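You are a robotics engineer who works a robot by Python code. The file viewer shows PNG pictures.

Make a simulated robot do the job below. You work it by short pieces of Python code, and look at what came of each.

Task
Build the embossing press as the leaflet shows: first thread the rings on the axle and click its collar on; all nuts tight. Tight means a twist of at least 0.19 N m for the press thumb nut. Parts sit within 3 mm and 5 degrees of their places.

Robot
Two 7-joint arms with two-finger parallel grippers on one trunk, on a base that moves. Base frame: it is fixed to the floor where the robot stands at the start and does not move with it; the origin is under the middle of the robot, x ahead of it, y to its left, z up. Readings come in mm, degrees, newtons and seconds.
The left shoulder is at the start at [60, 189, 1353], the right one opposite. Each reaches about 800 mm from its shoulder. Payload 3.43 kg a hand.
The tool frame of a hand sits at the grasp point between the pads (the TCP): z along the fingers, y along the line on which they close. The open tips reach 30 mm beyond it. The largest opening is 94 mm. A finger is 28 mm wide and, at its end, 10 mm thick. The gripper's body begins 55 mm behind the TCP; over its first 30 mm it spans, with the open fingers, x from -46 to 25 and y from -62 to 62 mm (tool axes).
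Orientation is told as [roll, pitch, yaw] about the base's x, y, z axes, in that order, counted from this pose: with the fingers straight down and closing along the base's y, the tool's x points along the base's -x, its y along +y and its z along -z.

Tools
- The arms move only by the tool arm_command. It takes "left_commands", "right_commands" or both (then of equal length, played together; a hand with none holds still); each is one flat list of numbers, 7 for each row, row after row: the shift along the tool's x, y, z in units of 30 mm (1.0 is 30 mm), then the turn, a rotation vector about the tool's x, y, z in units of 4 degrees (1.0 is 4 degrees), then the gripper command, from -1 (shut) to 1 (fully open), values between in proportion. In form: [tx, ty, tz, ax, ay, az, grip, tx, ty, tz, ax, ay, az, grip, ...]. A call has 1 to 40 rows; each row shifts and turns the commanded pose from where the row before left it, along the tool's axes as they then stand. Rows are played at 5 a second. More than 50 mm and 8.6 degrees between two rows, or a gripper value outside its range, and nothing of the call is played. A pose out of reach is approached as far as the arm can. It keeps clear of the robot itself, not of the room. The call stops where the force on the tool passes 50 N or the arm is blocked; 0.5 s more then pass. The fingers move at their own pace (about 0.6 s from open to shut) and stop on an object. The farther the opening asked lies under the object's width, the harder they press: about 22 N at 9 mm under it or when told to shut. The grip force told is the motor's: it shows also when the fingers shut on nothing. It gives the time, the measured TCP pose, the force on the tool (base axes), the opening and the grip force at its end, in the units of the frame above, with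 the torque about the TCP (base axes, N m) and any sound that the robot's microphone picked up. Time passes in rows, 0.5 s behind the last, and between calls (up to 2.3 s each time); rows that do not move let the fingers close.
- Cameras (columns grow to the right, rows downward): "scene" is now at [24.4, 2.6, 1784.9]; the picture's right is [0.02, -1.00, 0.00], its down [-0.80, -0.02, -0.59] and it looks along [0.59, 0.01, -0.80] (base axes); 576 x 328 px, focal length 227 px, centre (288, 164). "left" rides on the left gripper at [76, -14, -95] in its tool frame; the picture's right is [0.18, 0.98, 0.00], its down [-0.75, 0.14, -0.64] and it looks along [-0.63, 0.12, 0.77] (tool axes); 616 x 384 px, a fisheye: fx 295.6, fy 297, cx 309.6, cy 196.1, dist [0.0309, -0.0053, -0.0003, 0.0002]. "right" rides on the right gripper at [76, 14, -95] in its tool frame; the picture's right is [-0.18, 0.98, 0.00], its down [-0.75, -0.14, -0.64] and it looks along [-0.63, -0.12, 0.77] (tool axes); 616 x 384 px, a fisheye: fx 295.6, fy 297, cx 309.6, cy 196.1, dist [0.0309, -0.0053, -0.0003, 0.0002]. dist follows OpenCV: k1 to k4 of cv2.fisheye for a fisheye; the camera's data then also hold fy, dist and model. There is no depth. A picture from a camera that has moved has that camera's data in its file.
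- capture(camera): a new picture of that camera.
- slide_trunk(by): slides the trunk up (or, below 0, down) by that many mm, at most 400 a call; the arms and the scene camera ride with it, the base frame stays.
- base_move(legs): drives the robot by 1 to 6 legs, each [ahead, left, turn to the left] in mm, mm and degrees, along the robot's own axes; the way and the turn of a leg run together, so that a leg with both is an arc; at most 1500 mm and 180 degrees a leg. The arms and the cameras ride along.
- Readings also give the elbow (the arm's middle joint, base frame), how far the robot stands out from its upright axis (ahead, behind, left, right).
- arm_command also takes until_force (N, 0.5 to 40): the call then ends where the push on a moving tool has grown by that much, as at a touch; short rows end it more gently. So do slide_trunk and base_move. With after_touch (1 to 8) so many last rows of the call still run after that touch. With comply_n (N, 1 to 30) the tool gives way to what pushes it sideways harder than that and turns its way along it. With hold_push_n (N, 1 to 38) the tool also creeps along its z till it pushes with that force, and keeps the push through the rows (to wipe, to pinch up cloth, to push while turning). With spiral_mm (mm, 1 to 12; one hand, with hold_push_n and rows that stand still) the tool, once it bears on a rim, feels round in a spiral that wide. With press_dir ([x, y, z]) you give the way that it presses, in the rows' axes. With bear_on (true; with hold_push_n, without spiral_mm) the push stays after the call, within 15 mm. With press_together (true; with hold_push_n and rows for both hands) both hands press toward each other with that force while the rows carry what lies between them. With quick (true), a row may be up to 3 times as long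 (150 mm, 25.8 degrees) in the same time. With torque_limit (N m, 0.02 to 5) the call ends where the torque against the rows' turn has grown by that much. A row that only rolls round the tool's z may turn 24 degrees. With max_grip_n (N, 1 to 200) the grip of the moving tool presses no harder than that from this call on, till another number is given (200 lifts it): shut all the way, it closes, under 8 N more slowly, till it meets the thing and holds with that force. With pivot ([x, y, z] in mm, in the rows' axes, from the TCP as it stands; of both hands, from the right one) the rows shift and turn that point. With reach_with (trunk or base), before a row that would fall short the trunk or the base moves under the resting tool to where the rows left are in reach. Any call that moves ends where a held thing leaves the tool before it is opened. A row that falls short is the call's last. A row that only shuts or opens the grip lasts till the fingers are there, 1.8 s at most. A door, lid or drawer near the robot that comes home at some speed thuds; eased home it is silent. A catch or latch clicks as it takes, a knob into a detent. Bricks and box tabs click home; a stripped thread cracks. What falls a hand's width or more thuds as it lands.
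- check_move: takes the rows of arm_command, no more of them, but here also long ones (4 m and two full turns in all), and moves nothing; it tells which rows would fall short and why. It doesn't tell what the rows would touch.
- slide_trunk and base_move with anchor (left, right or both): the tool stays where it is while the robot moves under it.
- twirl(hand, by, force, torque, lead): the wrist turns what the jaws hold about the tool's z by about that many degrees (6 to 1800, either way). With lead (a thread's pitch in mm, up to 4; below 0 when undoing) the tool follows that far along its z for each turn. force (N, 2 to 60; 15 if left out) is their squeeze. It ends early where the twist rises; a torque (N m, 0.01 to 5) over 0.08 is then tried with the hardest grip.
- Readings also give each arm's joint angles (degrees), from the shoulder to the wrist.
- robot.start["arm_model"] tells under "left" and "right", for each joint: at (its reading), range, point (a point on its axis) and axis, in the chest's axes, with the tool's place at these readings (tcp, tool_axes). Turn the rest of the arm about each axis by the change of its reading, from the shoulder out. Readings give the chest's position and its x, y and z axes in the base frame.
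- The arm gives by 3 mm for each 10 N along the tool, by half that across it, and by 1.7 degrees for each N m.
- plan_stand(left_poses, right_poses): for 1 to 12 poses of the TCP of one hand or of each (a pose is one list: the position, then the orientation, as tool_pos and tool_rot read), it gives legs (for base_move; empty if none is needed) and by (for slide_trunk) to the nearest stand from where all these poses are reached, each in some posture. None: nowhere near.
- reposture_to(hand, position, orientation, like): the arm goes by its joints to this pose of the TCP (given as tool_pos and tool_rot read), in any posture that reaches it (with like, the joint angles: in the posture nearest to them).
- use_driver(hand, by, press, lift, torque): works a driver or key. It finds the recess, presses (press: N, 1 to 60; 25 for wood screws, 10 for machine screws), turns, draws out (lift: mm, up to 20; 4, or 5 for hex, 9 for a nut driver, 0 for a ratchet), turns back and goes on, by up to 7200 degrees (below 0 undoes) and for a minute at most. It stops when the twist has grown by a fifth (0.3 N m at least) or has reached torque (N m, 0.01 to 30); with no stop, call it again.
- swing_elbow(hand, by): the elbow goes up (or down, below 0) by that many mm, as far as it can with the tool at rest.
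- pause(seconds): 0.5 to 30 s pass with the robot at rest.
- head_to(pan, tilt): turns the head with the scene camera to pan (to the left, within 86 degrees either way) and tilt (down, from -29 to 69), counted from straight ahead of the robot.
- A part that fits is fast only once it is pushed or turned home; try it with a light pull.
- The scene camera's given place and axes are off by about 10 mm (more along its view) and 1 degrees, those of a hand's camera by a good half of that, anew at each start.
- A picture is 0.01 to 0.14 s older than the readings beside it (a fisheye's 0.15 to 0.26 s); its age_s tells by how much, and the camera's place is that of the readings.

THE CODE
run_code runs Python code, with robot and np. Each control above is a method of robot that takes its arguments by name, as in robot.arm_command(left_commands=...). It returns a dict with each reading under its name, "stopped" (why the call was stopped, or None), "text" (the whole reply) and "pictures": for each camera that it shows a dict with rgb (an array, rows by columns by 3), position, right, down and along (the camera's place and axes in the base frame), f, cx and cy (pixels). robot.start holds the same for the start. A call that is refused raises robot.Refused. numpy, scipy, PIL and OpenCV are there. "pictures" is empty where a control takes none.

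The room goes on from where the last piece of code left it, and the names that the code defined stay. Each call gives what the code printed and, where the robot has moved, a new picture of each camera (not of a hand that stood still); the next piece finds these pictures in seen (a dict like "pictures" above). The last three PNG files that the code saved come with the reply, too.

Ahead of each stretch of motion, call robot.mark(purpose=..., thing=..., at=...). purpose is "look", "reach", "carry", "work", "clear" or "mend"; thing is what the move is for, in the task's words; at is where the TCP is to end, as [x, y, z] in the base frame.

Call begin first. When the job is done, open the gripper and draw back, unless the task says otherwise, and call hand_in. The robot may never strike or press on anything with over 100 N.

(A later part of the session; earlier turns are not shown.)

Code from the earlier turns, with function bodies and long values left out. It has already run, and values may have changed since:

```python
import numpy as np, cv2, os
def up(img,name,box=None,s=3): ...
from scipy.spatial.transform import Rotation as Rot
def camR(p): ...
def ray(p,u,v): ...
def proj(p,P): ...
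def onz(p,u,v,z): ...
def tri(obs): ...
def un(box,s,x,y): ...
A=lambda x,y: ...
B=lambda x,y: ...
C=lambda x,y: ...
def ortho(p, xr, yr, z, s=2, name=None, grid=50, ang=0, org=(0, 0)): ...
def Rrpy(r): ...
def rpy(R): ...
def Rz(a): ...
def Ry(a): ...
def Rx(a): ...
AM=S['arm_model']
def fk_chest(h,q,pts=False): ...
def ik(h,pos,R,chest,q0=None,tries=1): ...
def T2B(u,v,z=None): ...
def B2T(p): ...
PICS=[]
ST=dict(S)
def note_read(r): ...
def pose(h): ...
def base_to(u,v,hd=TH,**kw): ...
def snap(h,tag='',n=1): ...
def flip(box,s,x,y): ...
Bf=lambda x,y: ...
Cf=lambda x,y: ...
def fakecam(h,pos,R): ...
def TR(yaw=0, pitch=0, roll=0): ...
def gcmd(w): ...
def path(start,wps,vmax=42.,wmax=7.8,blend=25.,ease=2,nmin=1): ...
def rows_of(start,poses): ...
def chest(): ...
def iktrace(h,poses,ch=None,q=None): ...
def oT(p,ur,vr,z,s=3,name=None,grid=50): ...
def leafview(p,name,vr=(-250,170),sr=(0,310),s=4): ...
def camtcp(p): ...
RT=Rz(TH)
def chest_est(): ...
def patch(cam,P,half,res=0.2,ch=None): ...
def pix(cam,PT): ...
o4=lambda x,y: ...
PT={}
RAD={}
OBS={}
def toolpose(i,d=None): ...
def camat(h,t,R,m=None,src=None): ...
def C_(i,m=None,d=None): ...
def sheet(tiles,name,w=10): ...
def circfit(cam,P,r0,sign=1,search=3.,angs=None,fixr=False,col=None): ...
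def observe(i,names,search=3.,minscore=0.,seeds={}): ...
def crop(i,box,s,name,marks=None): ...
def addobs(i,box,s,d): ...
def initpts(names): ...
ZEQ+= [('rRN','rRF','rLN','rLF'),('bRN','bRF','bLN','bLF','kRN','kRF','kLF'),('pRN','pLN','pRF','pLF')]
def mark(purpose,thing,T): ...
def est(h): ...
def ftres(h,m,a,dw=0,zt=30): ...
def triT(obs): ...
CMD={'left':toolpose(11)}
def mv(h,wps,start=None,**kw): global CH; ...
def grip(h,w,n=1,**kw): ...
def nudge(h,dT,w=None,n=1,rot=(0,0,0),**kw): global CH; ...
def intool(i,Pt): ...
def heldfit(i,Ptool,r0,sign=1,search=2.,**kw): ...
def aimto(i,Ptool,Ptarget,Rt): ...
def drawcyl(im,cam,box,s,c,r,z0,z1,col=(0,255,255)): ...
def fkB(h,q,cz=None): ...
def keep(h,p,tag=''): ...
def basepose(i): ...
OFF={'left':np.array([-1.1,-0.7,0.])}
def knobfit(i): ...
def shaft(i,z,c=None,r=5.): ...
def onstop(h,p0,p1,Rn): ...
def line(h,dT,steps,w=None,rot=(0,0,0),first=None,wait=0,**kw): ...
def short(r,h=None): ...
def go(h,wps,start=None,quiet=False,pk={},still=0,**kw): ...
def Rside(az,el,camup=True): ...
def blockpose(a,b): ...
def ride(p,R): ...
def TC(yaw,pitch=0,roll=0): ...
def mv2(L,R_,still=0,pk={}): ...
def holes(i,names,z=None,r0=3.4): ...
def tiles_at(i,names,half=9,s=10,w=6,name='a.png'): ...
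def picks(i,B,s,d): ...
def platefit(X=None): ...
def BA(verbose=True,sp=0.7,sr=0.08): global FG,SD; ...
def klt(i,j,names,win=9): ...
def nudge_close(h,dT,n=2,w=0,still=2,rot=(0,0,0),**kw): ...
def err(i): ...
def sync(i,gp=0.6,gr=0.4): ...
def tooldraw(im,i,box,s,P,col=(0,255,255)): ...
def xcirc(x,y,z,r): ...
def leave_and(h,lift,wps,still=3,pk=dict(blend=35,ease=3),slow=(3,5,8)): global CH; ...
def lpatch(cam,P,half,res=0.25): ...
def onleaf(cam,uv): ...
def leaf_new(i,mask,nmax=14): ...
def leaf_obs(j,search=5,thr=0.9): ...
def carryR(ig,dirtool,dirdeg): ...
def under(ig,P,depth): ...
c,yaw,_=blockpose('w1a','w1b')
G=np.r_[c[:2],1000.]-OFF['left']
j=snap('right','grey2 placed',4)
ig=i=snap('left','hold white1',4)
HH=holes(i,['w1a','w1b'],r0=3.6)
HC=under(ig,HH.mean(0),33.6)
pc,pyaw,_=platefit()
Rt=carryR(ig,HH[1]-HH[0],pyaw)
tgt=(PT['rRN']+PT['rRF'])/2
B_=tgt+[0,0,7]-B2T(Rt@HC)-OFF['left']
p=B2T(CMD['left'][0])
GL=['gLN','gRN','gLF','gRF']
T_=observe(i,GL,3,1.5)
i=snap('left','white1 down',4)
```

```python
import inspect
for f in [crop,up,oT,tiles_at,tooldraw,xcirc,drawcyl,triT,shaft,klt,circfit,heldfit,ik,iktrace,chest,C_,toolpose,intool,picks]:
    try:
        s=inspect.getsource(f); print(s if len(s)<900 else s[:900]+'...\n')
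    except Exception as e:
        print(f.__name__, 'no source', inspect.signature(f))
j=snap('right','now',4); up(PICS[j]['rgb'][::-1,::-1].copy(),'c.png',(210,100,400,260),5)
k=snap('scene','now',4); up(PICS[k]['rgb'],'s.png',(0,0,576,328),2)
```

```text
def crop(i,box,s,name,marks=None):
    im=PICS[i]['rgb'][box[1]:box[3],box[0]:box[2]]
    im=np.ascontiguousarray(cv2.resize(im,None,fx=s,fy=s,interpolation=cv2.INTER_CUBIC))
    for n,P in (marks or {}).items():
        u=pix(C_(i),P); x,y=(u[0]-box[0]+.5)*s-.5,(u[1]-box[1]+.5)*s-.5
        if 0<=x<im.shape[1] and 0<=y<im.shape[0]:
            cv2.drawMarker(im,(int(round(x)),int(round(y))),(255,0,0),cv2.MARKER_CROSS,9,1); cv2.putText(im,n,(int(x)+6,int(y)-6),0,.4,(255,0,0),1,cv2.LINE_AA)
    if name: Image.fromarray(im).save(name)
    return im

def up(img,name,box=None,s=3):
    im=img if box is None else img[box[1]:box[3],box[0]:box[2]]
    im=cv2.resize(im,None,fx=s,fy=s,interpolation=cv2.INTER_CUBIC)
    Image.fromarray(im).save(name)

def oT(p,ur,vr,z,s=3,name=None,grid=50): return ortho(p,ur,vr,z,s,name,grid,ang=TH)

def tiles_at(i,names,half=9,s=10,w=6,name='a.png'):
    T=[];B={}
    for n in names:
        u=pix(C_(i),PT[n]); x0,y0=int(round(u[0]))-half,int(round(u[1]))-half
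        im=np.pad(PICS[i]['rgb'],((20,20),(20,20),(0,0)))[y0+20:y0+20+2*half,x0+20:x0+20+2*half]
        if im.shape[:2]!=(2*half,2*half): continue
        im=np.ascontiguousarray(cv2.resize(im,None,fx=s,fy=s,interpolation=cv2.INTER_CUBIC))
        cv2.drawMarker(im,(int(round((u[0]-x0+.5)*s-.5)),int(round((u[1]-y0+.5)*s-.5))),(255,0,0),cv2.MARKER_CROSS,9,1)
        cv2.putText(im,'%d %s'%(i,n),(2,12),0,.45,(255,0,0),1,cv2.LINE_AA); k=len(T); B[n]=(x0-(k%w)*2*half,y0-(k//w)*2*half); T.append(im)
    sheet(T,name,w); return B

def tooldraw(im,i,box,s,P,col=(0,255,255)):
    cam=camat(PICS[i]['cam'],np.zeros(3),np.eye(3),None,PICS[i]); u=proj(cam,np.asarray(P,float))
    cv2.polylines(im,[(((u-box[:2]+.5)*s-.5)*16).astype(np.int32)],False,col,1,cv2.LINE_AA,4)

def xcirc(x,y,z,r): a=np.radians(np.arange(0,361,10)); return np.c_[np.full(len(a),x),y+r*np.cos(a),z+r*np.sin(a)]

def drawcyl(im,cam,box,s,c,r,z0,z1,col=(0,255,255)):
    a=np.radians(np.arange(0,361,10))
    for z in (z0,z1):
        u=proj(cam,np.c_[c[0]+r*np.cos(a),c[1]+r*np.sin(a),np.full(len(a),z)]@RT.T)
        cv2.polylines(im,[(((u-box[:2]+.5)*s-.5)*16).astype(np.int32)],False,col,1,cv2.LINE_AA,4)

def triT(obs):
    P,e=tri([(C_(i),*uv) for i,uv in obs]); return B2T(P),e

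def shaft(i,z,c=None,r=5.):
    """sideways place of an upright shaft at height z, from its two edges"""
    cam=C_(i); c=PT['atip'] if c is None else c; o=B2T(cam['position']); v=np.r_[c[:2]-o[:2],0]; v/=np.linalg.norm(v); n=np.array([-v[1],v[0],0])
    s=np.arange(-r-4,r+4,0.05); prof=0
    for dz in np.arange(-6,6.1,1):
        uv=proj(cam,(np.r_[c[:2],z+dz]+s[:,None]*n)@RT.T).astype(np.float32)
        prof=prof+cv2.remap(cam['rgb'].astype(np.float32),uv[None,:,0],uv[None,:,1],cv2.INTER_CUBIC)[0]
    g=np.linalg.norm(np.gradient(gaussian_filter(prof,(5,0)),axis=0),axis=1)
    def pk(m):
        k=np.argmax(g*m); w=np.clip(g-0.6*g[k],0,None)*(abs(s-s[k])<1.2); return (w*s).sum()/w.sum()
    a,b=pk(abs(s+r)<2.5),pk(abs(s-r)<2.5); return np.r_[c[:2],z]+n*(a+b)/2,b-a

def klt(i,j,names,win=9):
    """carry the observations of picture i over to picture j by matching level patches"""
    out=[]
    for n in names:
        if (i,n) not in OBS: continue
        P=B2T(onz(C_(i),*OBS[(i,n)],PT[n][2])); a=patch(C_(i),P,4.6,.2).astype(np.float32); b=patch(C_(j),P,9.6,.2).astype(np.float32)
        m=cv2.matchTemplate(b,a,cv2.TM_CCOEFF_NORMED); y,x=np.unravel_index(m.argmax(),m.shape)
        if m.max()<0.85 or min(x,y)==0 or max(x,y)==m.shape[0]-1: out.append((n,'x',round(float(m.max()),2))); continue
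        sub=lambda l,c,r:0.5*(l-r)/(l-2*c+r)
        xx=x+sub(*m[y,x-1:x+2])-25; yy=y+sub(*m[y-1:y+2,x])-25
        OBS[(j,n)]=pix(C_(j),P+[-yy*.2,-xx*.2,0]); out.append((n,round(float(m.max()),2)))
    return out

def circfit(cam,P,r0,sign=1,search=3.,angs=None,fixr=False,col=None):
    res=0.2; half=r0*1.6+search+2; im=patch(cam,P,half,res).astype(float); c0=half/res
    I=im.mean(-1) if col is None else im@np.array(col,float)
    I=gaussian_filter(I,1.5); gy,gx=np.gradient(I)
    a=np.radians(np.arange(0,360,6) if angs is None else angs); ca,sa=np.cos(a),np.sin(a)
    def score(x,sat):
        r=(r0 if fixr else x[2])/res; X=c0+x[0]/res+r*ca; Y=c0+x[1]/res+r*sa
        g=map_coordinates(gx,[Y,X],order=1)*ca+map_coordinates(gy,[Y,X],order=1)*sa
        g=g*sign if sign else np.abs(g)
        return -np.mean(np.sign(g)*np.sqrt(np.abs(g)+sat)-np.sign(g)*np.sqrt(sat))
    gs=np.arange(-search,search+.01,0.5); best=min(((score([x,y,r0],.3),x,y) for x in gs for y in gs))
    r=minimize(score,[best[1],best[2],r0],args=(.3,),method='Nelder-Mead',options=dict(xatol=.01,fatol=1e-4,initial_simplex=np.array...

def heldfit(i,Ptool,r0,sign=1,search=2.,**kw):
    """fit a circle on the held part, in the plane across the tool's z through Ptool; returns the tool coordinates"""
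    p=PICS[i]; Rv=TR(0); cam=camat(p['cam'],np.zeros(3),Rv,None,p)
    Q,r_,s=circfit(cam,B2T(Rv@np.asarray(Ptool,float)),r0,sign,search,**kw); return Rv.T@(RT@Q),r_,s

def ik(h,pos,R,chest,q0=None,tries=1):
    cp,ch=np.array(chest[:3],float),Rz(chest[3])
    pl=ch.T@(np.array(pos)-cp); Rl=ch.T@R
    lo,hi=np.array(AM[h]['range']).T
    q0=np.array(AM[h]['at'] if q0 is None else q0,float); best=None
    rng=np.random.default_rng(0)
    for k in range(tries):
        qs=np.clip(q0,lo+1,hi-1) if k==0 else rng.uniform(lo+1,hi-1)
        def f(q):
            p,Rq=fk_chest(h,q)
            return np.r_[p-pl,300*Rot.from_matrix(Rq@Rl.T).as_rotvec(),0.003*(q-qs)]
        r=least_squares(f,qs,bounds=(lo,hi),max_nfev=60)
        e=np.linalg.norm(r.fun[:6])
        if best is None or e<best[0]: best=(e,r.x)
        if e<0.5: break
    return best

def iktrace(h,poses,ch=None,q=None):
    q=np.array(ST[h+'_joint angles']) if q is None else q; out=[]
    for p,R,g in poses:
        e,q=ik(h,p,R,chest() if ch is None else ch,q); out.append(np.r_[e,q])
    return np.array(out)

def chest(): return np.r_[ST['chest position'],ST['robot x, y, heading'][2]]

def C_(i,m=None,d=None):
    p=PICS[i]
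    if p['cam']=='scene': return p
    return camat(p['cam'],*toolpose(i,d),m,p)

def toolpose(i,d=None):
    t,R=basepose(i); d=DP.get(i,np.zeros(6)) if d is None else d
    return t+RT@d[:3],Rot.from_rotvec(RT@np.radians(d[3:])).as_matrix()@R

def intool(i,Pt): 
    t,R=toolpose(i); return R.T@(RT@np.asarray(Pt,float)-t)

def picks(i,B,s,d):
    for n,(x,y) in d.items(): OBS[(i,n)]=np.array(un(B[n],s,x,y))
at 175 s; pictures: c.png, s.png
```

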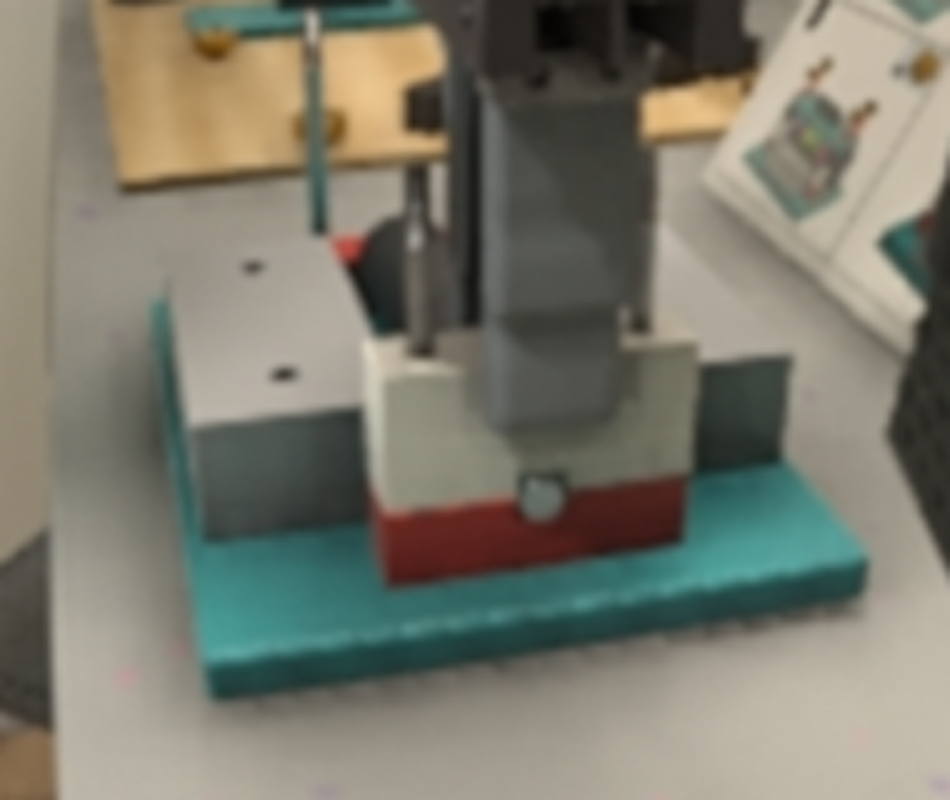

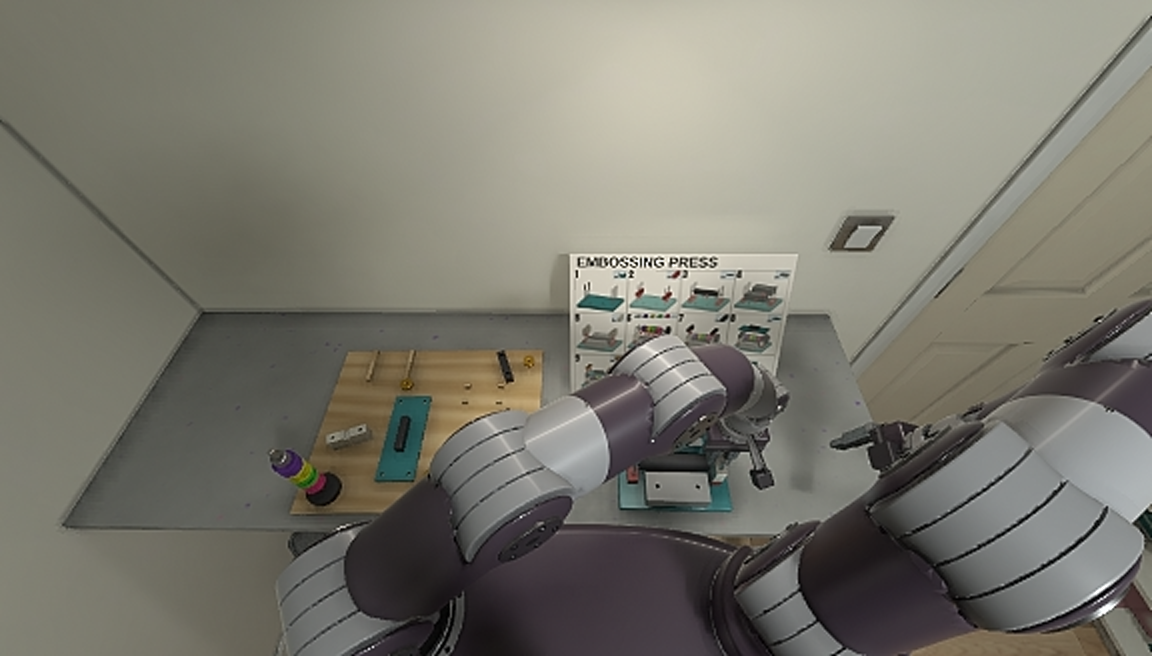

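```python
c,ang,L=blockpose('w2a','w2b'); print(c,ang,L)
mark('clear','white block',(576,-102,1110))
grip('left',32,1)
tgt=np.array([c[0],c[1]-2.0,1002.5])
mark('reach','white block',tgt)
Rg=TR(ang)
r=leave_and('left',1112,[((625,120,1118),TR(-25),33),((645,520,1085),Rg,33),((tgt[0]+1,tgt[1]-1,1040),Rg,33),(tgt,Rg,33)])
i=snap('left','w2',4); print(i,err(i))
T=observe(i,['w2a','w2b','t1','t2','t3','t4','nutC'],3.,0.5); sheet(T,'a.png',7)
BA(i)
print(blockpose('w2a','w2b')); print(intool(i,(PT['w2a']+PT['w2b'])/2))
```

```text
[627.24 589.65 981.7 ] -70.99999264603704 49.92999665967806
t 176.0 stopped: None |  | chest z 1356.2
left T=[ 576.19 -100.91 1027.4 ] rot=[ 0.1 -0.1 -0.4] F(T)=[-0.2  -0.37 -0.8 ] M(T)=[0.01 0.01 0.01] w=32.5 gf=0.1 q=[-58.4, 63.3, 17.2, 60.2, -0.2, 39.2, 58.1]
rows 29
t 181.9 stopped: None |  | chest z 1356.4
left T=[ 630.42  588.48 1001.2 ] rot=[ -0.2  -0.1 -71.3] F(T)=[-0.11 -0.34  0.7 ] M(T)=[-0.02  0.   -0.02] w=32.5 gf=0.0 q=[39.2, 50.0, 31.5, 78.1, 0.1, 20.4, -110.6]
81 (array([ 2.42,  0.16, -1.21]), array([-0.03,  0.06, -0.29]))
mount L [-5.19  4.7   0.71  0.1  -0.19 -0.78] plate (array([576.84, -27.06]), np.float64(-0.6891826142368087)) tips z 1051.9
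81 left 4 rms 0.27 [-0.77  0.27 -0.44 -0.03  0.01  0.05] []
(array([627.27, 589.64, 981.73]), np.float64(-70.99837193141501), np.float64(49.928319499215114))
[ 2.01 -1.01 19.12]
at 182 s; pictures: scene, left, a.png
```

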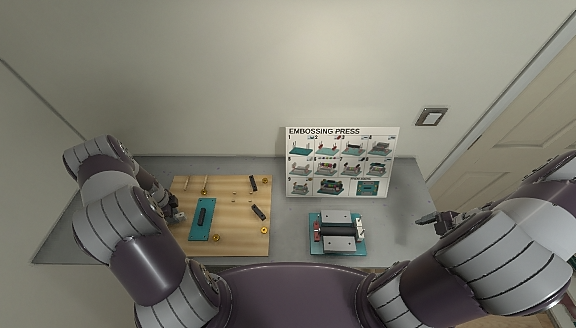

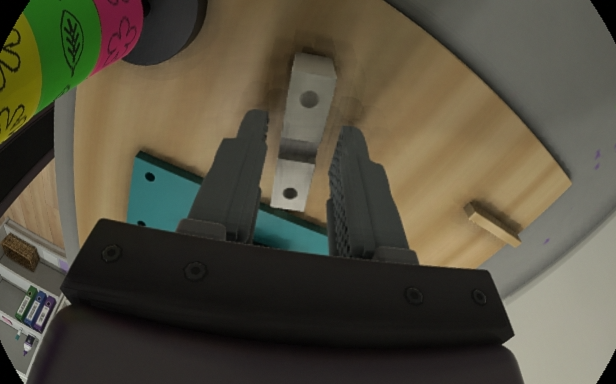

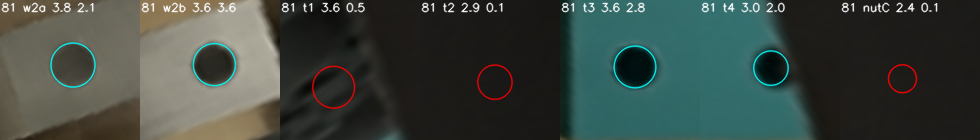

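```python
OBS.pop((81,'t4'),None)
c=(PT['w2a']+PT['w2b'])/2; t=B2T(toolpose(81)[0]); d=np.r_[(c-t)[:2],-0.5]; print(d)
nudge_close('left',d,2,rot=(0,0,0.3))
ig=snap('left','w2 held',4); print(ig,err(ig))
T=observe(ig,['t3'],3.,0.5); BA(ig)
HH=holes(ig,['w2a','w2b']); HC=under(ig,HH.mean(0),33.6); print(HC)
pc,pyaw=platefit()[:2]
Rt=carryR(ig,HH[1]-HH[0],pyaw); print(np.degrees(Rot.from_matrix(Rt@TR(pyaw).T).as_rotvec()))
```

```text
[-1.62  1.56 -0.5 ]
t 183.3 stopped: None |  | chest z 1356.4
left T=[ 628.2   591.06 1001.3 ] rot=[ -0.2   0.  -70.9] F(T)=[-0.41 -0.02  0.2 ] M(T)=[ 0.03 -0.    0.04] w=17.8 gf=22.0 q=[39.6, 49.9, 31.5, 78.1, -0.1, 20.5, -110.3]
82 (array([ 1.55,  0.34, -0.25]), array([-0.01,  0.15, -0.09]))
mount L [-5.19  4.7   0.7   0.1  -0.19 -0.77] plate (array([576.83, -27.06]), np.float64(-0.6911904402527057)) tips z 1051.9
82 left 1 rms 0.06 [-0.15  0.55 -0.51  0.01 -0.01 -0.01] []
w2a [24.33  0.06 19.5 ] 3.78 1.68
w2b [-25.66  -0.29  19.48] 3.62 3.5
spacing 49.99766154609055
[-0.7  -0.04 53.09]
[-0.11  0.09  0.4 ]
at 183 s; pictures: scene, left
```

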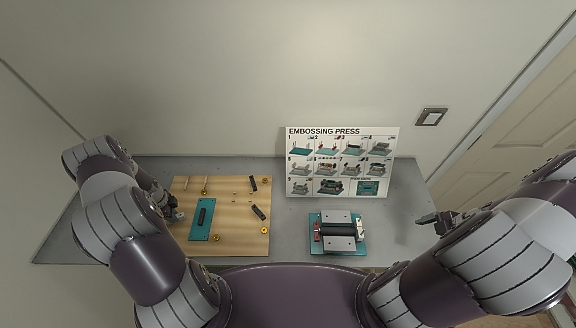

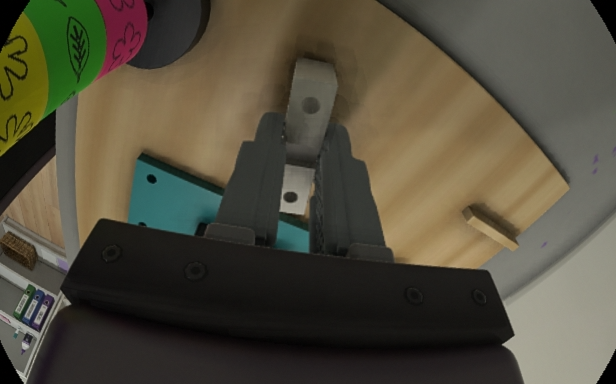

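```python
tipL=(PT['rLN']+PT['rLF'])/2; pc,pyaw=platefit()[:2]
goal=np.r_[pc+Rz(pyaw)[:2,:2]@[0,75],tipL[2]+7]
tcp=goal-B2T(Rt@HC); print(goal,tcp)
mark('carry','white block',tcp-[0,0,83.3])
aim=tcp+[0.5,-2.0,0]
R0_=CMD['left'][1]
r=leave_and('left',1050,[((640,500,1090),R0_),((590,130,1128),Rt),(aim+[0,8,6],Rt),(aim,Rt)],pk=dict(blend=35,ease=4))
i=snap('left','w2 over rods',4); print(i,err(i))
T=observe(i,GL,3.,0.5); sheet(T,'a.png',7); print(leaf_obs(i)); BA(i)
print(aimto(i,HC,goal,Rt))
for n,P in zip('ab',HH): print(heldfit(i,P,3.6))
j=snap('right','now',4); up(PICS[j]['rgb'][::-1,::-1].copy(),'c.png',(210,60,400,220),5)
```

```text
[ 577.74   47.94 1058.96] [ 577.09   48.1  1112.05]
rows 25
t 188.4 stopped: None |  | chest z 1357.1
left T=[ 578.73   46.48 1113.8 ] rot=[-0.1  0.1 -0.2] F(T)=[-0.47  0.17  0.  ] M(T)=[0.05 0.04 0.02] w=17.8 gf=21.9 q=[-46.3, 29.6, 30.3, 93.3, 0.4, 26.6, 45.5]
83 (array([0.69, 0.66, 1.41]), array([-0.01, -0.01, -0.01]))
10
mount L [-5.19  4.7   0.71  0.1  -0.19 -0.78] plate (array([576.84, -27.08]), np.float64(-0.6906084227970394)) tips z 1051.9
83 left 13 rms 0.06 [-0.07  0.51 -0.28  0.01  0.01  0.01] []
(array([-1.12,  0.84, -1.13]), array([-0.,  0., -0.]))
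(array([24.14,  0.1 , 19.5 ]), np.float64(3.7042188598884667), np.float64(2.3971188075462613))
(array([-25.72,  -0.11,  19.48]), np.float64(3.5768422325364977), np.float64(4.186641049213087))
at 188 s; pictures: scene, left, a.png, c.png
```

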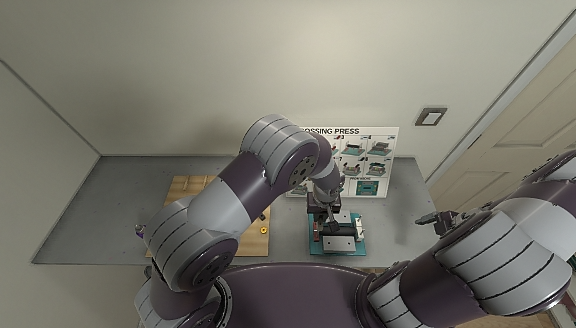

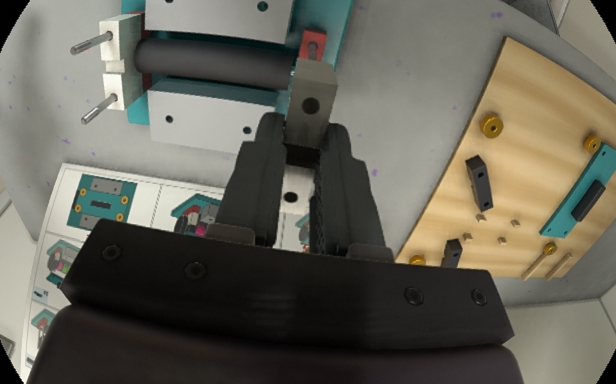

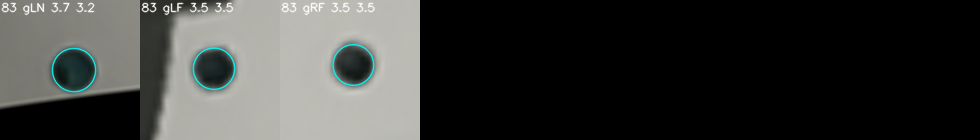

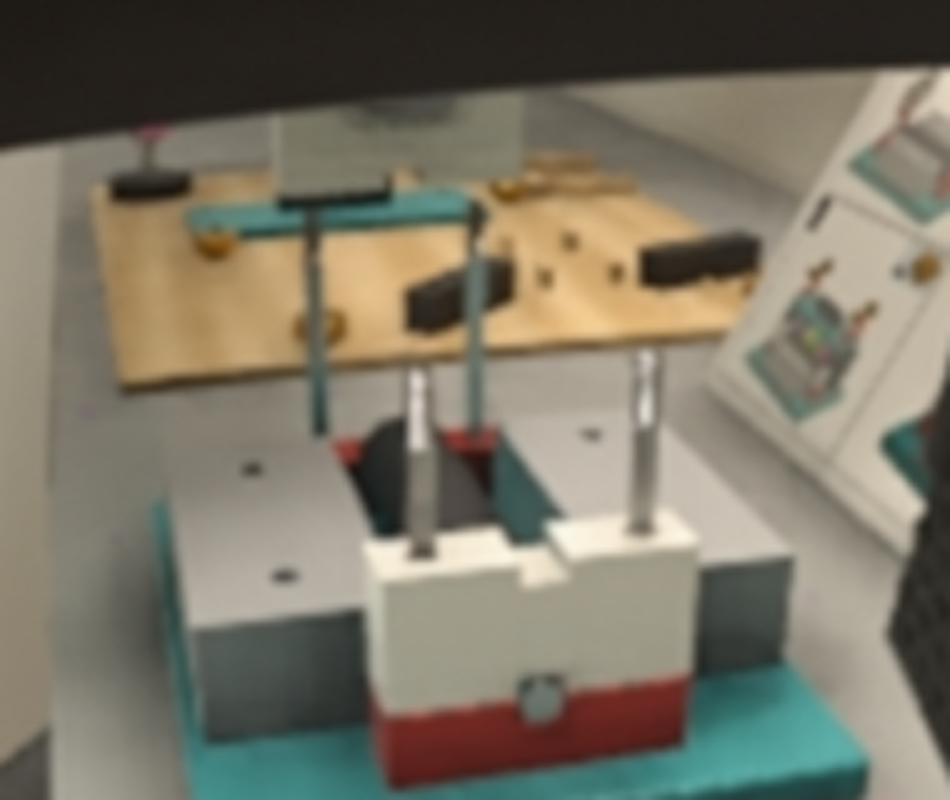

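```python
r=line('left',(0,0,-86.3),[1,3,3,3,4,4,4,4]+[5]*11+[3,2],first=(-0.45,1.1,0),until_force=6)
i=snap('left','w2 down',4); print(i,err(i))
T=observe(i,GL,3.,0.5); print(leaf_obs(i)); BA(i)
print(aimto(i,HC,np.r_[goal[:2],975.5],Rt))
j=snap('right','now',4); up(PICS[j]['rgb'][::-1,::-1].copy(),'c.png',(210,60,400,220),5)
```

```text
t 190.8 stopped: stopped in row 9 (left hand): the force on the tool changed by as much as was asked; the commanded pose now lies on the row's line, as far along as the tool got |  | chest z 1357.0
left T=[ 576.7    47.34 1088.7 ] rot=[-0.1  0.1 -0.3] F(T)=[0.51 0.05 0.5 ] M(T)=[ 0.04  0.   -0.02] w=17.8 gf=22.2 q=[-46.5, 32.7, 31.7, 91.8, 0.3, 23.7, 45.7]
  aim [ 577.14   47.2  1025.75] cmd [ 577.14   47.2  1087.81] fk [ 575.85   47.41 1089.57] rot err [ 0.09 -0.02 -0.19]
85 (array([-0.88, -0.13,  0.94]), array([ 0.07,  0.02, -0.08]))
8
mount L [-5.2   4.7   0.72  0.1  -0.19 -0.78] plate (array([576.83, -27.09]), np.float64(-0.691721770895072)) tips z 1051.9
85 left 11 rms 0.07 [ 0.26  0.07 -0.01  0.   -0.01  0.01] []
(array([  0.57,   0.95, -60.15]), array([-0.07, -0.02,  0.07]))
at 191 s; pictures: scene, left, c.png
```

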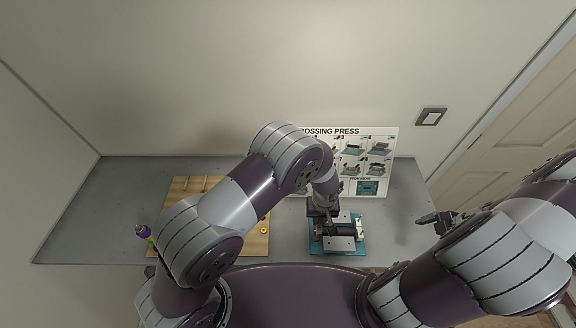

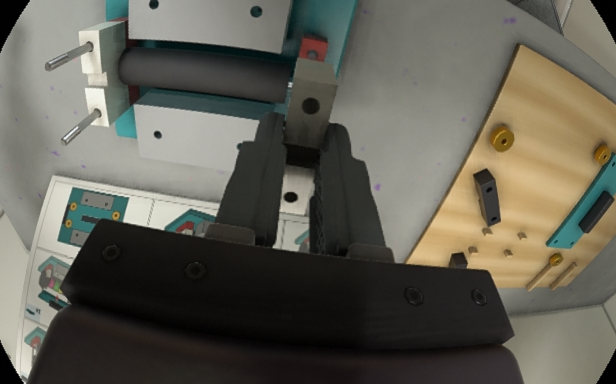

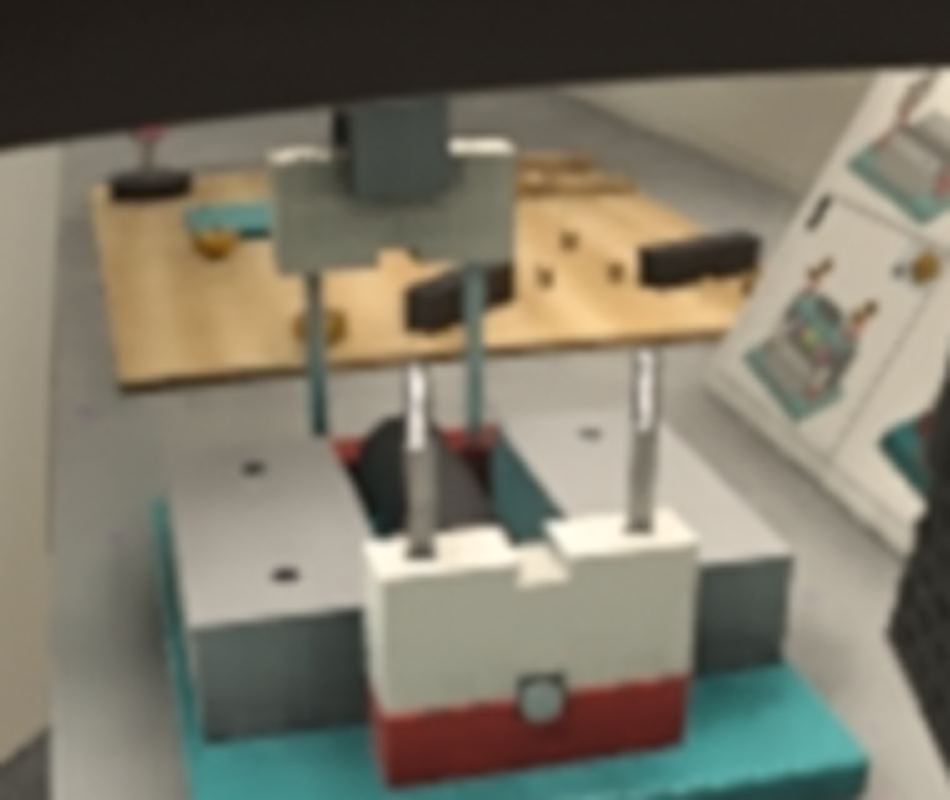

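```python
r=line('left',(0,0,-62.0),[1.5,3,4]+[5]*10+[2,1.5],first=(0.6,1.0,0),wait=1,until_force=6)
i=snap('left','w2 down',4); print(i,err(i))
T=observe(i,GL,3.,0.5); print(leaf_obs(i)); BA(i)
print(aimto(i,HC,np.r_[goal[:2],975.5],Rt))
j=snap('right','now',4); up(PICS[j]['rgb'][::-1,::-1].copy(),'c.png',(210,60,400,220),5)
```

```text
t 194.6 stopped: stopped in row 16 (left hand): the force on the tool changed by as much as was asked; the commanded pose now lies on the row's line, as far along as the tool got |  | chest z 1355.9
left T=[ 578.55   46.74 1027.3 ] rot=[-0.1  0.1 -0.3] F(T)=[-2.49 -0.74  0.1 ] M(T)=[-0.03  0.04  0.01] w=17.8 gf=22.4 q=[-46.2, 41.8, 33.8, 86.3, 0.7, 18.0, 45.1]
  aim [ 577.74   48.2  1025.81] cmd [ 577.74   48.2  1026.96] fk [ 577.33   48.38 1028.96] rot err [ 0.02  0.05 -0.09]
87 (array([ 0.03, -0.78,  1.15]), array([ 0.01,  0.04, -0.06]))
5
mount L [-5.21  4.71  0.73  0.1  -0.19 -0.77] plate (array([576.83, -27.11]), np.float64(-0.6924328719370035)) tips z 1051.8
87 left 9 rms 0.44 [ 0.03  0.38  0.99 -0.    0.01  0.01] [('gLF', 1.3)]
(array([-0.71,  0.3 , -0.52]), array([-0.  , -0.05,  0.05]))
at 195 s; pictures: scene, left, c.png
```

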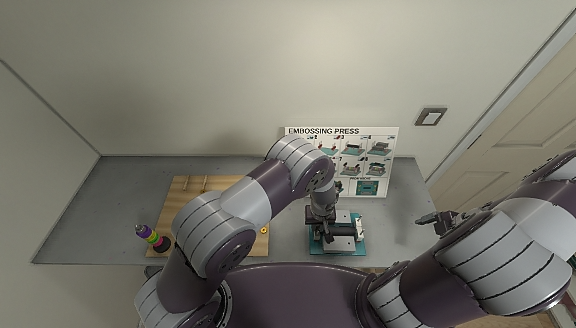

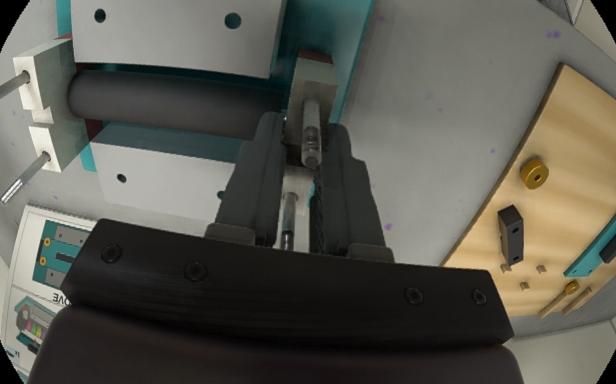

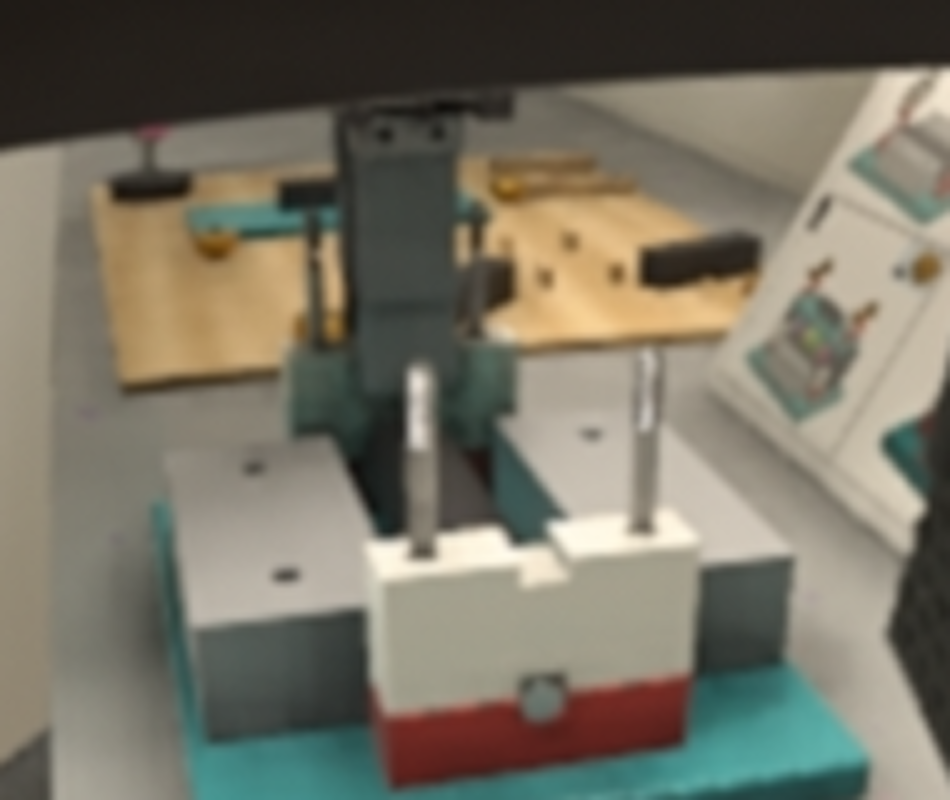

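```python
OBS.pop((87,'gLF'),None); BA(False)
print(AM['left']['range'])
el=10; Rs=Rside(90,el,True); zt=B2T(Rs[:,2]); print(zt,B2T(Rs[:,0]))
AX=np.array([531.,611.4,1040.]); G=AX-16*zt; print(G)
p,R=CMD['left']
def Rp(a): return Rot.from_rotvec(RT@np.radians([-a,0,0])).as_matrix()@Rs   # a=0 side, a=90 laid down
W=[(np.r_[B2T(p)[:2],1112],R,32),((560,230,1140),TR(-60),45),((535,400,1120),Rp(55),56),(G-75*zt+[0,0,4],Rs,56),(G,Rs,56)]
ps=path((p,R,gcmd(32)),[(T2B(*w[0]),w[1],gcmd(w[2])) for w in W],blend=45,ease=3); print(len(ps))
tr=iktrace('left',ps); np.set_printoptions(precision=1,suppress=True,linewidth=200)
print(np.c_[tr,[B2T(a[0]) for a in ps]])
r=robot.check_move(left_commands=rows_of((p,R),ps)); print(r['text'])
np.set_printoptions(precision=2)
```

```text
[[-129.0, 129.0], [-18.0, 155.0], [-26.0, 95.0], [2.0, 147.0], [-164.0, 164.0], [-115.0, 55.0], [-172.0, 172.0]]
[ 0.    0.98 -0.17] [0.   0.17 0.98]
[ 531.    595.64 1042.78]
26
[[   0.   -46.1   40.5   33.6   87.1    0.6   18.7   45.1  577.7   48.2 1037.4]
 [   0.   -46.1   37.2   32.9   89.2    0.5   20.6   45.2  577.7   48.2 1058.4]
 [   0.   -46.1   32.6   31.6   91.8    0.5   23.9   45.3  577.7   48.2 1089.9]
 [   0.   -44.4   27.2   31.6   96.2    0.4   24.9   38.1  576.1   65.2 1114.6]
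 [   0.   -42.    24.1   32.9  100.     0.4   22.9   27.8  573.8   88.9 1118.3]
 [   0.   -39.2   21.1   34.1  103.7    0.4   21.1   17.3  571.5  112.6 1121.9]
 [   0.   -36.2   18.3   35.2  107.1    0.4   19.5    6.5  569.1  136.3 1125.6]
 [   0.   -32.9   15.6   36.1  110.3    0.3   18.1   -4.6  566.8  160.1 1129.2]
 [   0.   -29.2   13.1   36.9  113.2    0.3   16.8  -16.   564.5  183.8 1132.9]
 [   0.   -25.2   10.8   37.4  115.9    0.2   15.8  -27.7  562.2  207.5 1136.5]
 [   0.   -20.9    9.2   37.7  118.3   -2.6   15.4  -37.   559.3  233.7 1138.9]
 [   0.   -17.5    7.4   40.8  118.   -16.4   17.2  -33.3  554.5  267.3 1135.6]
 [   0.   -14.2    4.8   45.8  116.4  -30.    19.7  -29.5  549.5  301.4 1131.6]
 [   0.   -10.7    1.7   51.7  114.4  -42.7   22.3  -26.7  544.5  335.5 1127.6]
 [   0.    -7.    -1.5   58.   112.2  -55.1   25.   -24.6  539.5  369.5 1123.6]
 [   0.    -4.    -4.2   65.   109.   -66.8   28.8  -21.3  535.2  401.5 1118.4]
 [   0.    -5.3   -3.    71.1  103.7  -73.1   35.7  -14.3  534.3  420.3 1110. ]
 [   0.    -6.5    0.5   75.7   98.2  -77.4   42.9   -8.4  533.8  437.5 1101.5]
 [   0.    -7.1    5.7   79.3   92.2  -80.7   50.1   -3.7  533.2  454.8 1092.9]
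 [  10.4   -6.6   29.2   56.6  104.4  -90.    55.    11.9  532.6  472.  1084.4]
 [  53.4   -4.7   30.6   57.4  101.9  -90.    55.    10.9  532.1  489.3 1075.9]
 [  93.2    5.8    5.    95.    74.8  -93.6   55.    -5.7  531.5  506.5 1067.3]
 [ 124.1   14.2    8.3   95.    69.1 -100.6   55.    -8.4  531.   534.4 1057. ]
 [ 119.7   21.3   12.5   95.    62.9 -106.4   55.   -10.5  531.   565.  1049.8]
 [ 115.1   25.5   16.    95.    58.  -109.9   55.   -11.7  531.   585.4 1045.1]
 [ 112.4   27.4   17.9   95.    55.4 -111.6   55.   -12.3  531.   595.6 1042.8]]
left hand would fall short: row 20, 21, 22, 23, 24 (row 20: joint 6 at its end (1 is at the shoulder); short by 5.0 mm and 2.0 degrees; another posture of the arm reaches the last pose; with reach_with the robot looks for a place from which the rows are in reach)
at 195 s; pictures: scene
```

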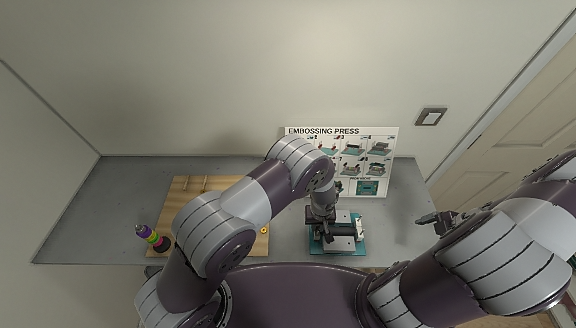

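```python
print({k:v for k,v in r.items() if k not in('pictures','text')}.keys())
np.set_printoptions(precision=1,suppress=True,linewidth=200)
for el in (10,20):
  for az in (60,70,80,90):
    Rs=Rside(az,el,True); zt=B2T(Rs[:,2]); G=AX-16*zt
    for P in (G-70*zt,G):
        print(el,az,ik('left',T2B(*P),Rs,chest(),[17,75,30,100,70,-88,-159]))
```

```text
dict_keys(['stopped', 'left hand would fall short'])
10 60 (np.float64(0.0009319940946683768), array([  25.8,   59.8,   67.1,   95.6,   37.6, -115. , -155.3]))
10 60 (np.float64(0.0004790865072469156), array([  40.9,   71.2,   41.4,  104.6,   20.7, -115. , -167.5]))
10 70 (np.float64(7.976093537074601e-05), array([   7.5,   72.1,   40.9,  110.2,   62.6, -100.7, -141.9]))
10 70 (np.float64(0.00019723243624695806), array([  28.9,   72.9,   35.3,  106.3,   42.2, -106.1, -157.3]))
10 80 (np.float64(7.9889969006716e-05), array([   1.1,   70.1,   35.5,  108.2,   75.2,  -87.8, -146.9]))
10 80 (np.float64(7.118136192676432e-05), array([  21.2,   72.1,   32.5,  104.2,   57.7,  -95.4, -155.7]))
10 90 (np.float64(8.800068329739608e-05), array([  -0.3,   69.6,   30. ,  104.6,   86.1,  -80.8, -155.6]))
10 90 (np.float64(9.883009922775865e-06), array([  17. ,   71.9,   29. ,  101.2,   70.4,  -87. , -159. ]))
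20 60 (np.float64(0.00042247623976706875), array([  30.1,   65.8,   42.8,  122. ,   30.8, -114.4, -155.1]))
20 60 (np.float64(0.0004039843443937178), array([  42.1,   66.2,   36.3,  114.5,   17.4, -105.3, -169. ]))
20 70 (np.float64(0.00011092393881058294), array([  12.6,   62.9,   39.4,  120.6,   52.6,  -95.4, -144.9]))
20 70 (np.float64(0.0002087475590639951), array([  31.1,   65.8,   34.2,  113.6,   36.4,  -96.8, -159.7]))
20 80 (np.float64(8.682686124568871e-05), array([   5.3,   60.8,   34.6,  117.9,   66.4,  -81.4, -147.7]))
20 80 (np.float64(9.957077616142025e-05), array([  23.6,   65. ,   31.7,  111.2,   51.5,  -86.6, -157.1]))
20 90 (np.float64(9.058395537647395e-05), array([   3.1,   60.3,   29.5,  113.7,   78.9,  -72.9, -155.5]))
20 90 (np.float64(5.208688287439961e-05), array([  19.4,   64.8,   28.6,  107.9,   64.8,  -78.2, -159.6]))
at 195 s; pictures: none, as the robot has not moved
```

```python
el=15; Rs=Rside(90,el,True); zt=B2T(Rs[:,2]); G=AX-16*zt
ch=chest()
def fkc(q):
    p,Rq,P=fk_chest('left',q,True); Rc=Rz(ch[3]); return ch[:3]+Rc@p,Rc@Rq,ch[:3]+P@Rc.T
p,R=CMD['left']
qa=ik('left',T2B(577,48,1115),R,ch,[-46,29,30,93,0,26,45])[1]
qb=ik('left',T2B(*(G-80*zt)),Rs,ch,[2,65,30,109,82,-77,-155])[1]; print(qa,qb)
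for s in np.linspace(0,1,11):
    q=qa+s*(qb-qa); a,Ra,P=fkc(q); print('%.1f'%s,B2T(a),'z',B2T(Ra[:,2]).round(2)*10,'x',B2T(Ra[:,0]).round(2)*10,'elbow',B2T(P[3]),'wrist',B2T(P[5]))
```

```text
[-46.2  29.2  30.4  93.6   0.4  26.8  45.4] [  -1.4   64.4   29.9  109.8   85.   -75.8 -155.3]
0.0 [ 577.   48. 1115.] z [ -0.  -0. -10.] x [-10.    0.1   0. ] elbow [ 470.8  158.6 1545.7] wrist [ 577.2   48.6 1320. ]
0.1 [ 599.6   57.  1089. ] z [ 0.4 -0.9 -9.9] x [-9.9  1.3 -0.5] elbow [ 491.7  164.3 1531.2] wrist [ 591.    76.5 1292.9]
0.2 [ 626.9   77.9 1065.7] z [ 1.3 -1.4 -9.8] x [-9.6  2.4 -1.6] elbow [ 511.9  172.8 1516.2] wrist [ 600.5  106.1 1267.1]
0.3 [ 654.3  112.8 1044.8] z [ 2.4 -1.2 -9.6] x [-9.   3.5 -2.6] elbow [ 531.   184.  1500.5] wrist [ 605.7  136.5 1242.6]
0.4 [ 676.3  162.  1026.9] z [ 3.4 -0.2 -9.4] x [-8.3  4.7 -3.1] elbow [ 548.8  197.7 1484.3] wrist [ 606.4  167.2 1219.5]
0.5 [ 687.7  223.2 1013.2] z [ 4.1  1.3 -9. ] x [-7.5  6.  -2.6] elbow [ 564.7  213.8 1467.6] wrist [ 602.9  197.3 1198.1]
0.6 [ 684.3  291.8 1005.7] z [ 4.3  3.2 -8.4] x [-7.   7.1 -0.9] elbow [ 578.6  232.  1450.5] wrist [ 595.3  226.4 1178.4]
0.7 [ 664.7  361.9 1006.1] z [ 3.9  5.3 -7.5] x [-6.4  7.5  1.9] elbow [ 590.2  251.9 1433. ] wrist [ 583.9  253.8 1160.4]
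0.8 [ 629.7  426.8 1016. ] z [ 3.   7.2 -6.3] x [-5.3  6.7  5.2] elbow [ 599.2  273.2 1415.3] wrist [ 569.1  278.9 1144.3]
0.9 [ 583.2  480.5 1035.8] z [ 1.6  8.7 -4.6] x [-3.3  4.9  8.1] elbow [ 605.5  295.6 1397.3] wrist [ 551.3  301.3 1130.1]
1.0 [ 531.   518.7 1064.8] z [ 0.   9.7 -2.6] x [-0.   2.6  9.7] elbow [ 608.9  318.7 1379.2] wrist [ 531.   320.6 1117.9]
at 195 s; pictures: none, as the robot has not moved
```

```python
from scipy.interpolate import CubicSpline, PchipInterpolator
def armq(W,q0):
    """first four joints for the wrist centre W (table frame), elbow up as in hand-down poses"""
    return ik('left',T2B(W[0],W[1],W[2]-205),TR(-30),ch,q0)[1][:4]
def jpath(qs,ss,n=24):
    f=PchipInterpolator(ss,np.array(qs)); return [f(s) for s in np.linspace(0,1,n+1)]
def show(Q):
    for q in Q:
        a,Ra,P=fkc(q); print(q,B2T(a),'z',B2T(Ra[:,2])*10,'x',B2T(Ra[:,0])*10,'wrist',B2T(P[5]))
qm=np.r_[armq((540,170,1310),qa),6,-12,-40]; print(qm)
qn=np.r_[(qm[:4]*0.45+qb[:4]*0.55),55,-58,-112]
Q=jpath([qa,qm,qn,qb],[0,.38,.72,1],12); show(Q)
W=[(T2B(577,48,1100),R,gcmd(32))]+[fkc(q)[:2]+(gcmd(32+24*k/12),) for k,q in enumerate(Q)][1:]+[(T2B(*G),Rs,gcmd(56))]
ps=path((p,R,gcmd(32)),W,blend=25,ease=3); print(len(ps))
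print(np.c_[iktrace('left',ps),[B2T(a[0]) for a in ps]])
r=robot.check_move(left_commands=rows_of((p,R),ps)); print(r['text'])
```

```text
[-34.2  15.9  40.  113.7   6.  -12.  -40. ]
[-46.2  29.2  30.4  93.6   0.4  26.8  45.4] [ 577.   48. 1115.] z [ -0.  -0. -10.] x [-10.    0.1   0. ] wrist [ 577.2   48.6 1320. ]
[-44.2  22.7  33.9 100.4   0.7  19.4  26.2] [ 570.5   72.1 1121.1] z [  0.4  -0.5 -10. ] x [-9.5  3.  -0.5] wrist [ 561.8   81.6 1325.7]
[-41.9  18.8  36.8 106.2   1.6  11.3   7.3] [ 566.2   95.8 1118.6] z [ 0.9 -0.8 -9.9] x [-8.3  5.4 -1.2] wrist [ 548.3  113.1 1322.1]
[-39.1  16.7  38.8 110.7   3.    2.6 -11.4] [ 570.   114.9 1114.7] z [ 1.5 -1.2 -9.8] x [-6.6  7.2 -1.9] wrist [ 539.1  140.4 1315.7]
[-36.   15.9  39.8 113.3   4.8  -6.6 -29.8] [ 588.3  126.8 1115.5] z [ 2.5 -1.7 -9.5] x [-4.5  8.5 -2.7] wrist [ 536.9  161.5 1310.9]
[-32.6  16.5  39.9 113.6   7.9 -16.6 -48.1] [ 625.8  134.  1124.4] z [ 4.  -2.1 -8.9] x [-2.3  9.2 -3.2] wrist [ 544.3  176.3 1307.7]
[-28.5  21.4  38.8 113.2  18.  -28.7 -66.7] [ 669.4  166.2 1120.7] z [ 5.6 -1.3 -8.2] x [-1.5  9.5 -2.6] wrist [ 555.   193.3 1288.6]
[-23.8  29.3  37.2 112.6  32.5 -41.3 -84.9] [ 699.4  234.2 1105. ] z [ 6.6  1.  -7.4] x [-2.2  9.7 -0.7] wrist [ 563.1  214.5 1256.9]
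[ -19.1   37.8   35.4  111.9   47.3  -52.5 -102. ] [ 697.8  319.  1088.3] z [ 6.5  4.  -6.5] x [-3.4  9.2  2.2] wrist [ 565.4  238.  1222.2]
[ -14.6   44.9   33.9  111.3   58.6  -60.5 -117.3] [ 672.6  389.6 1078. ] z [ 5.3  6.3 -5.6] x [-3.8  7.7  5.1] wrist [ 563.   260.4 1193.6]
[ -10.2   51.4   32.6  110.8   68.2  -67.  -131.2] [ 634.   446.1 1072.3] z [ 3.8  8.  -4.6] x [-3.3  5.9  7.4] wrist [ 556.7  281.9 1167.6]
[  -5.8   57.9   31.2  110.3   77.   -72.2 -143.9] [ 585.4  489.5 1068.7] z [ 1.9  9.1 -3.6] x [-2.   3.9  9. ] wrist [ 545.9  302.2 1142.2]
[  -1.4   64.4   29.9  109.8   85.   -75.8 -155.3] [ 531.   518.7 1064.8] z [ 0.   9.7 -2.6] x [-0.   2.6  9.7] wrist [ 531.   320.6 1117.9]
32
[[   0.   -46.1   40.5   33.6   87.1    0.6   18.7   45.1  577.6   48.2 1037.4]
 [   0.   -46.1   37.2   32.9   89.2    0.5   20.6   45.2  577.4   48.1 1058.2]
 [   0.   -46.2   32.6   31.7   91.8    0.5   23.8   45.3  577.1   48.1 1089.5]
 [   0.   -45.5   27.9   32.2   95.8    0.1   22.7   38.3  574.4   57.5 1108.3]
 [   0.   -44.6   24.2   33.2   99.4    0.4   20.1   29.6  571.5   68.3 1117.8]
 [   0.   -43.6   21.6   34.6  102.4    0.4   16.8   21.   569.2   79.5 1120.3]
 [   0.   -42.4   19.5   36.3  105.     0.8   13.    11.8  567.1   90.9 1119.1]
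 [   0.   -41.2   17.8   37.9  107.2    0.6    8.9    3.4  567.3  101.4 1117.4]
 [   0.   -39.7   16.3   39.6  109.     0.4    4.7   -5.3  569.2  111.2 1115.4]
 [   0.   -38.3   11.2   47.2  106.2   -8.8    2.3   -4.8  575.8  118.7 1114.9]
 [   0.   -36.6    2.4   60.1   98.9  -17.     2.1   -5.1  585.2  124.8 1115.3]
 [   0.   -35.    -7.6   74.5   89.4  -25.7    3.5   -4.5  601.2  129.3 1118.6]
 [   0.   -33.2  -15.7   86.3   80.9  -33.     4.1   -5.1  620.3  132.9 1123.1]
 [   0.   -30.8  -18.    92.2   76.   -88.5    5.4   43.6  645.6  148.6 1122.7]
 [   0.   -28.2  -16.7   95.    72.8 -118.4   10.8   67.7  671.1  171.  1119.5]
 [   0.   -26.   -13.3   95.    72.1 -120.2   18.1   66.1  686.3  204.4 1111.9]
 [   0.   -23.7   -9.1   95.    70.5 -121.    25.4   63.9  698.9  238.4 1104.2]
 [   0.   -21.9   -4.8   93.    71.6 -118.    31.7   58.8  698.6  272.9 1097.4]
 [   0.   -19.8   -0.5   92.3   70.8 -115.8   38.    54.4  698.   307.3 1090.6]
 [   0.   -18.     3.3   91.    71.  -112.9   43.2   49.   690.7  338.8 1085.4]
 [   0.   -16.1    6.9   89.9   71.  -110.1   48.1   43.7  680.1  368.5 1081.1]
 [   0.   -14.1   10.6   89.    70.7 -107.7   52.7   38.6  667.8  396.6 1077.3]
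 [   3.5  -12.     8.7   95.    65.2 -102.7   55.    28.8  651.4  420.6 1074.9]
 [  22.6   -7.7    8.6   95.    65.6 -101.5   55.    21.5  634.7  444.4 1072.5]
 [  38.9   -4.1    7.9   95.    66.9  -99.9   55.    14.6  614.5  463.4 1070.8]
 [  56.9   -0.1    7.3   95.    68.3  -99.1   55.     8.3  593.9  481.8 1069.3]
 [  73.3    3.4    6.7   95.    70.1  -98.    55.     2.4  571.3  497.  1067.7]
 [  89.2    6.8    6.1   95.    72.   -96.9   55.    -3.1  547.6  509.8 1066. ]
 [  99.3   13.5    7.6   95.    70.4  -99.9   55.    -7.9  531.   535.5 1060.3]
 [  94.3   20.3   11.8   95.    64.5 -105.5   55.    -9.7  531.   565.7 1052.2]
 [  90.1   24.5   15.1   95.    60.  -109.    55.   -10.8  531.   585.9 1046.8]
 [  87.8   26.4   16.9   95.    57.6 -110.7   55.   -11.3  531.   595.9 1044.1]]
left hand would fall short: row 24, 25, 26, 27, 29 (row 24: joint 3, 6 at its end (1 is at the shoulder); short by 20.0 mm and 6.0 degrees; another posture of the arm reaches the last pose; with reach_with the robot looks for a place from which the rows are in reach)
at 195 s; pictures: scene
```

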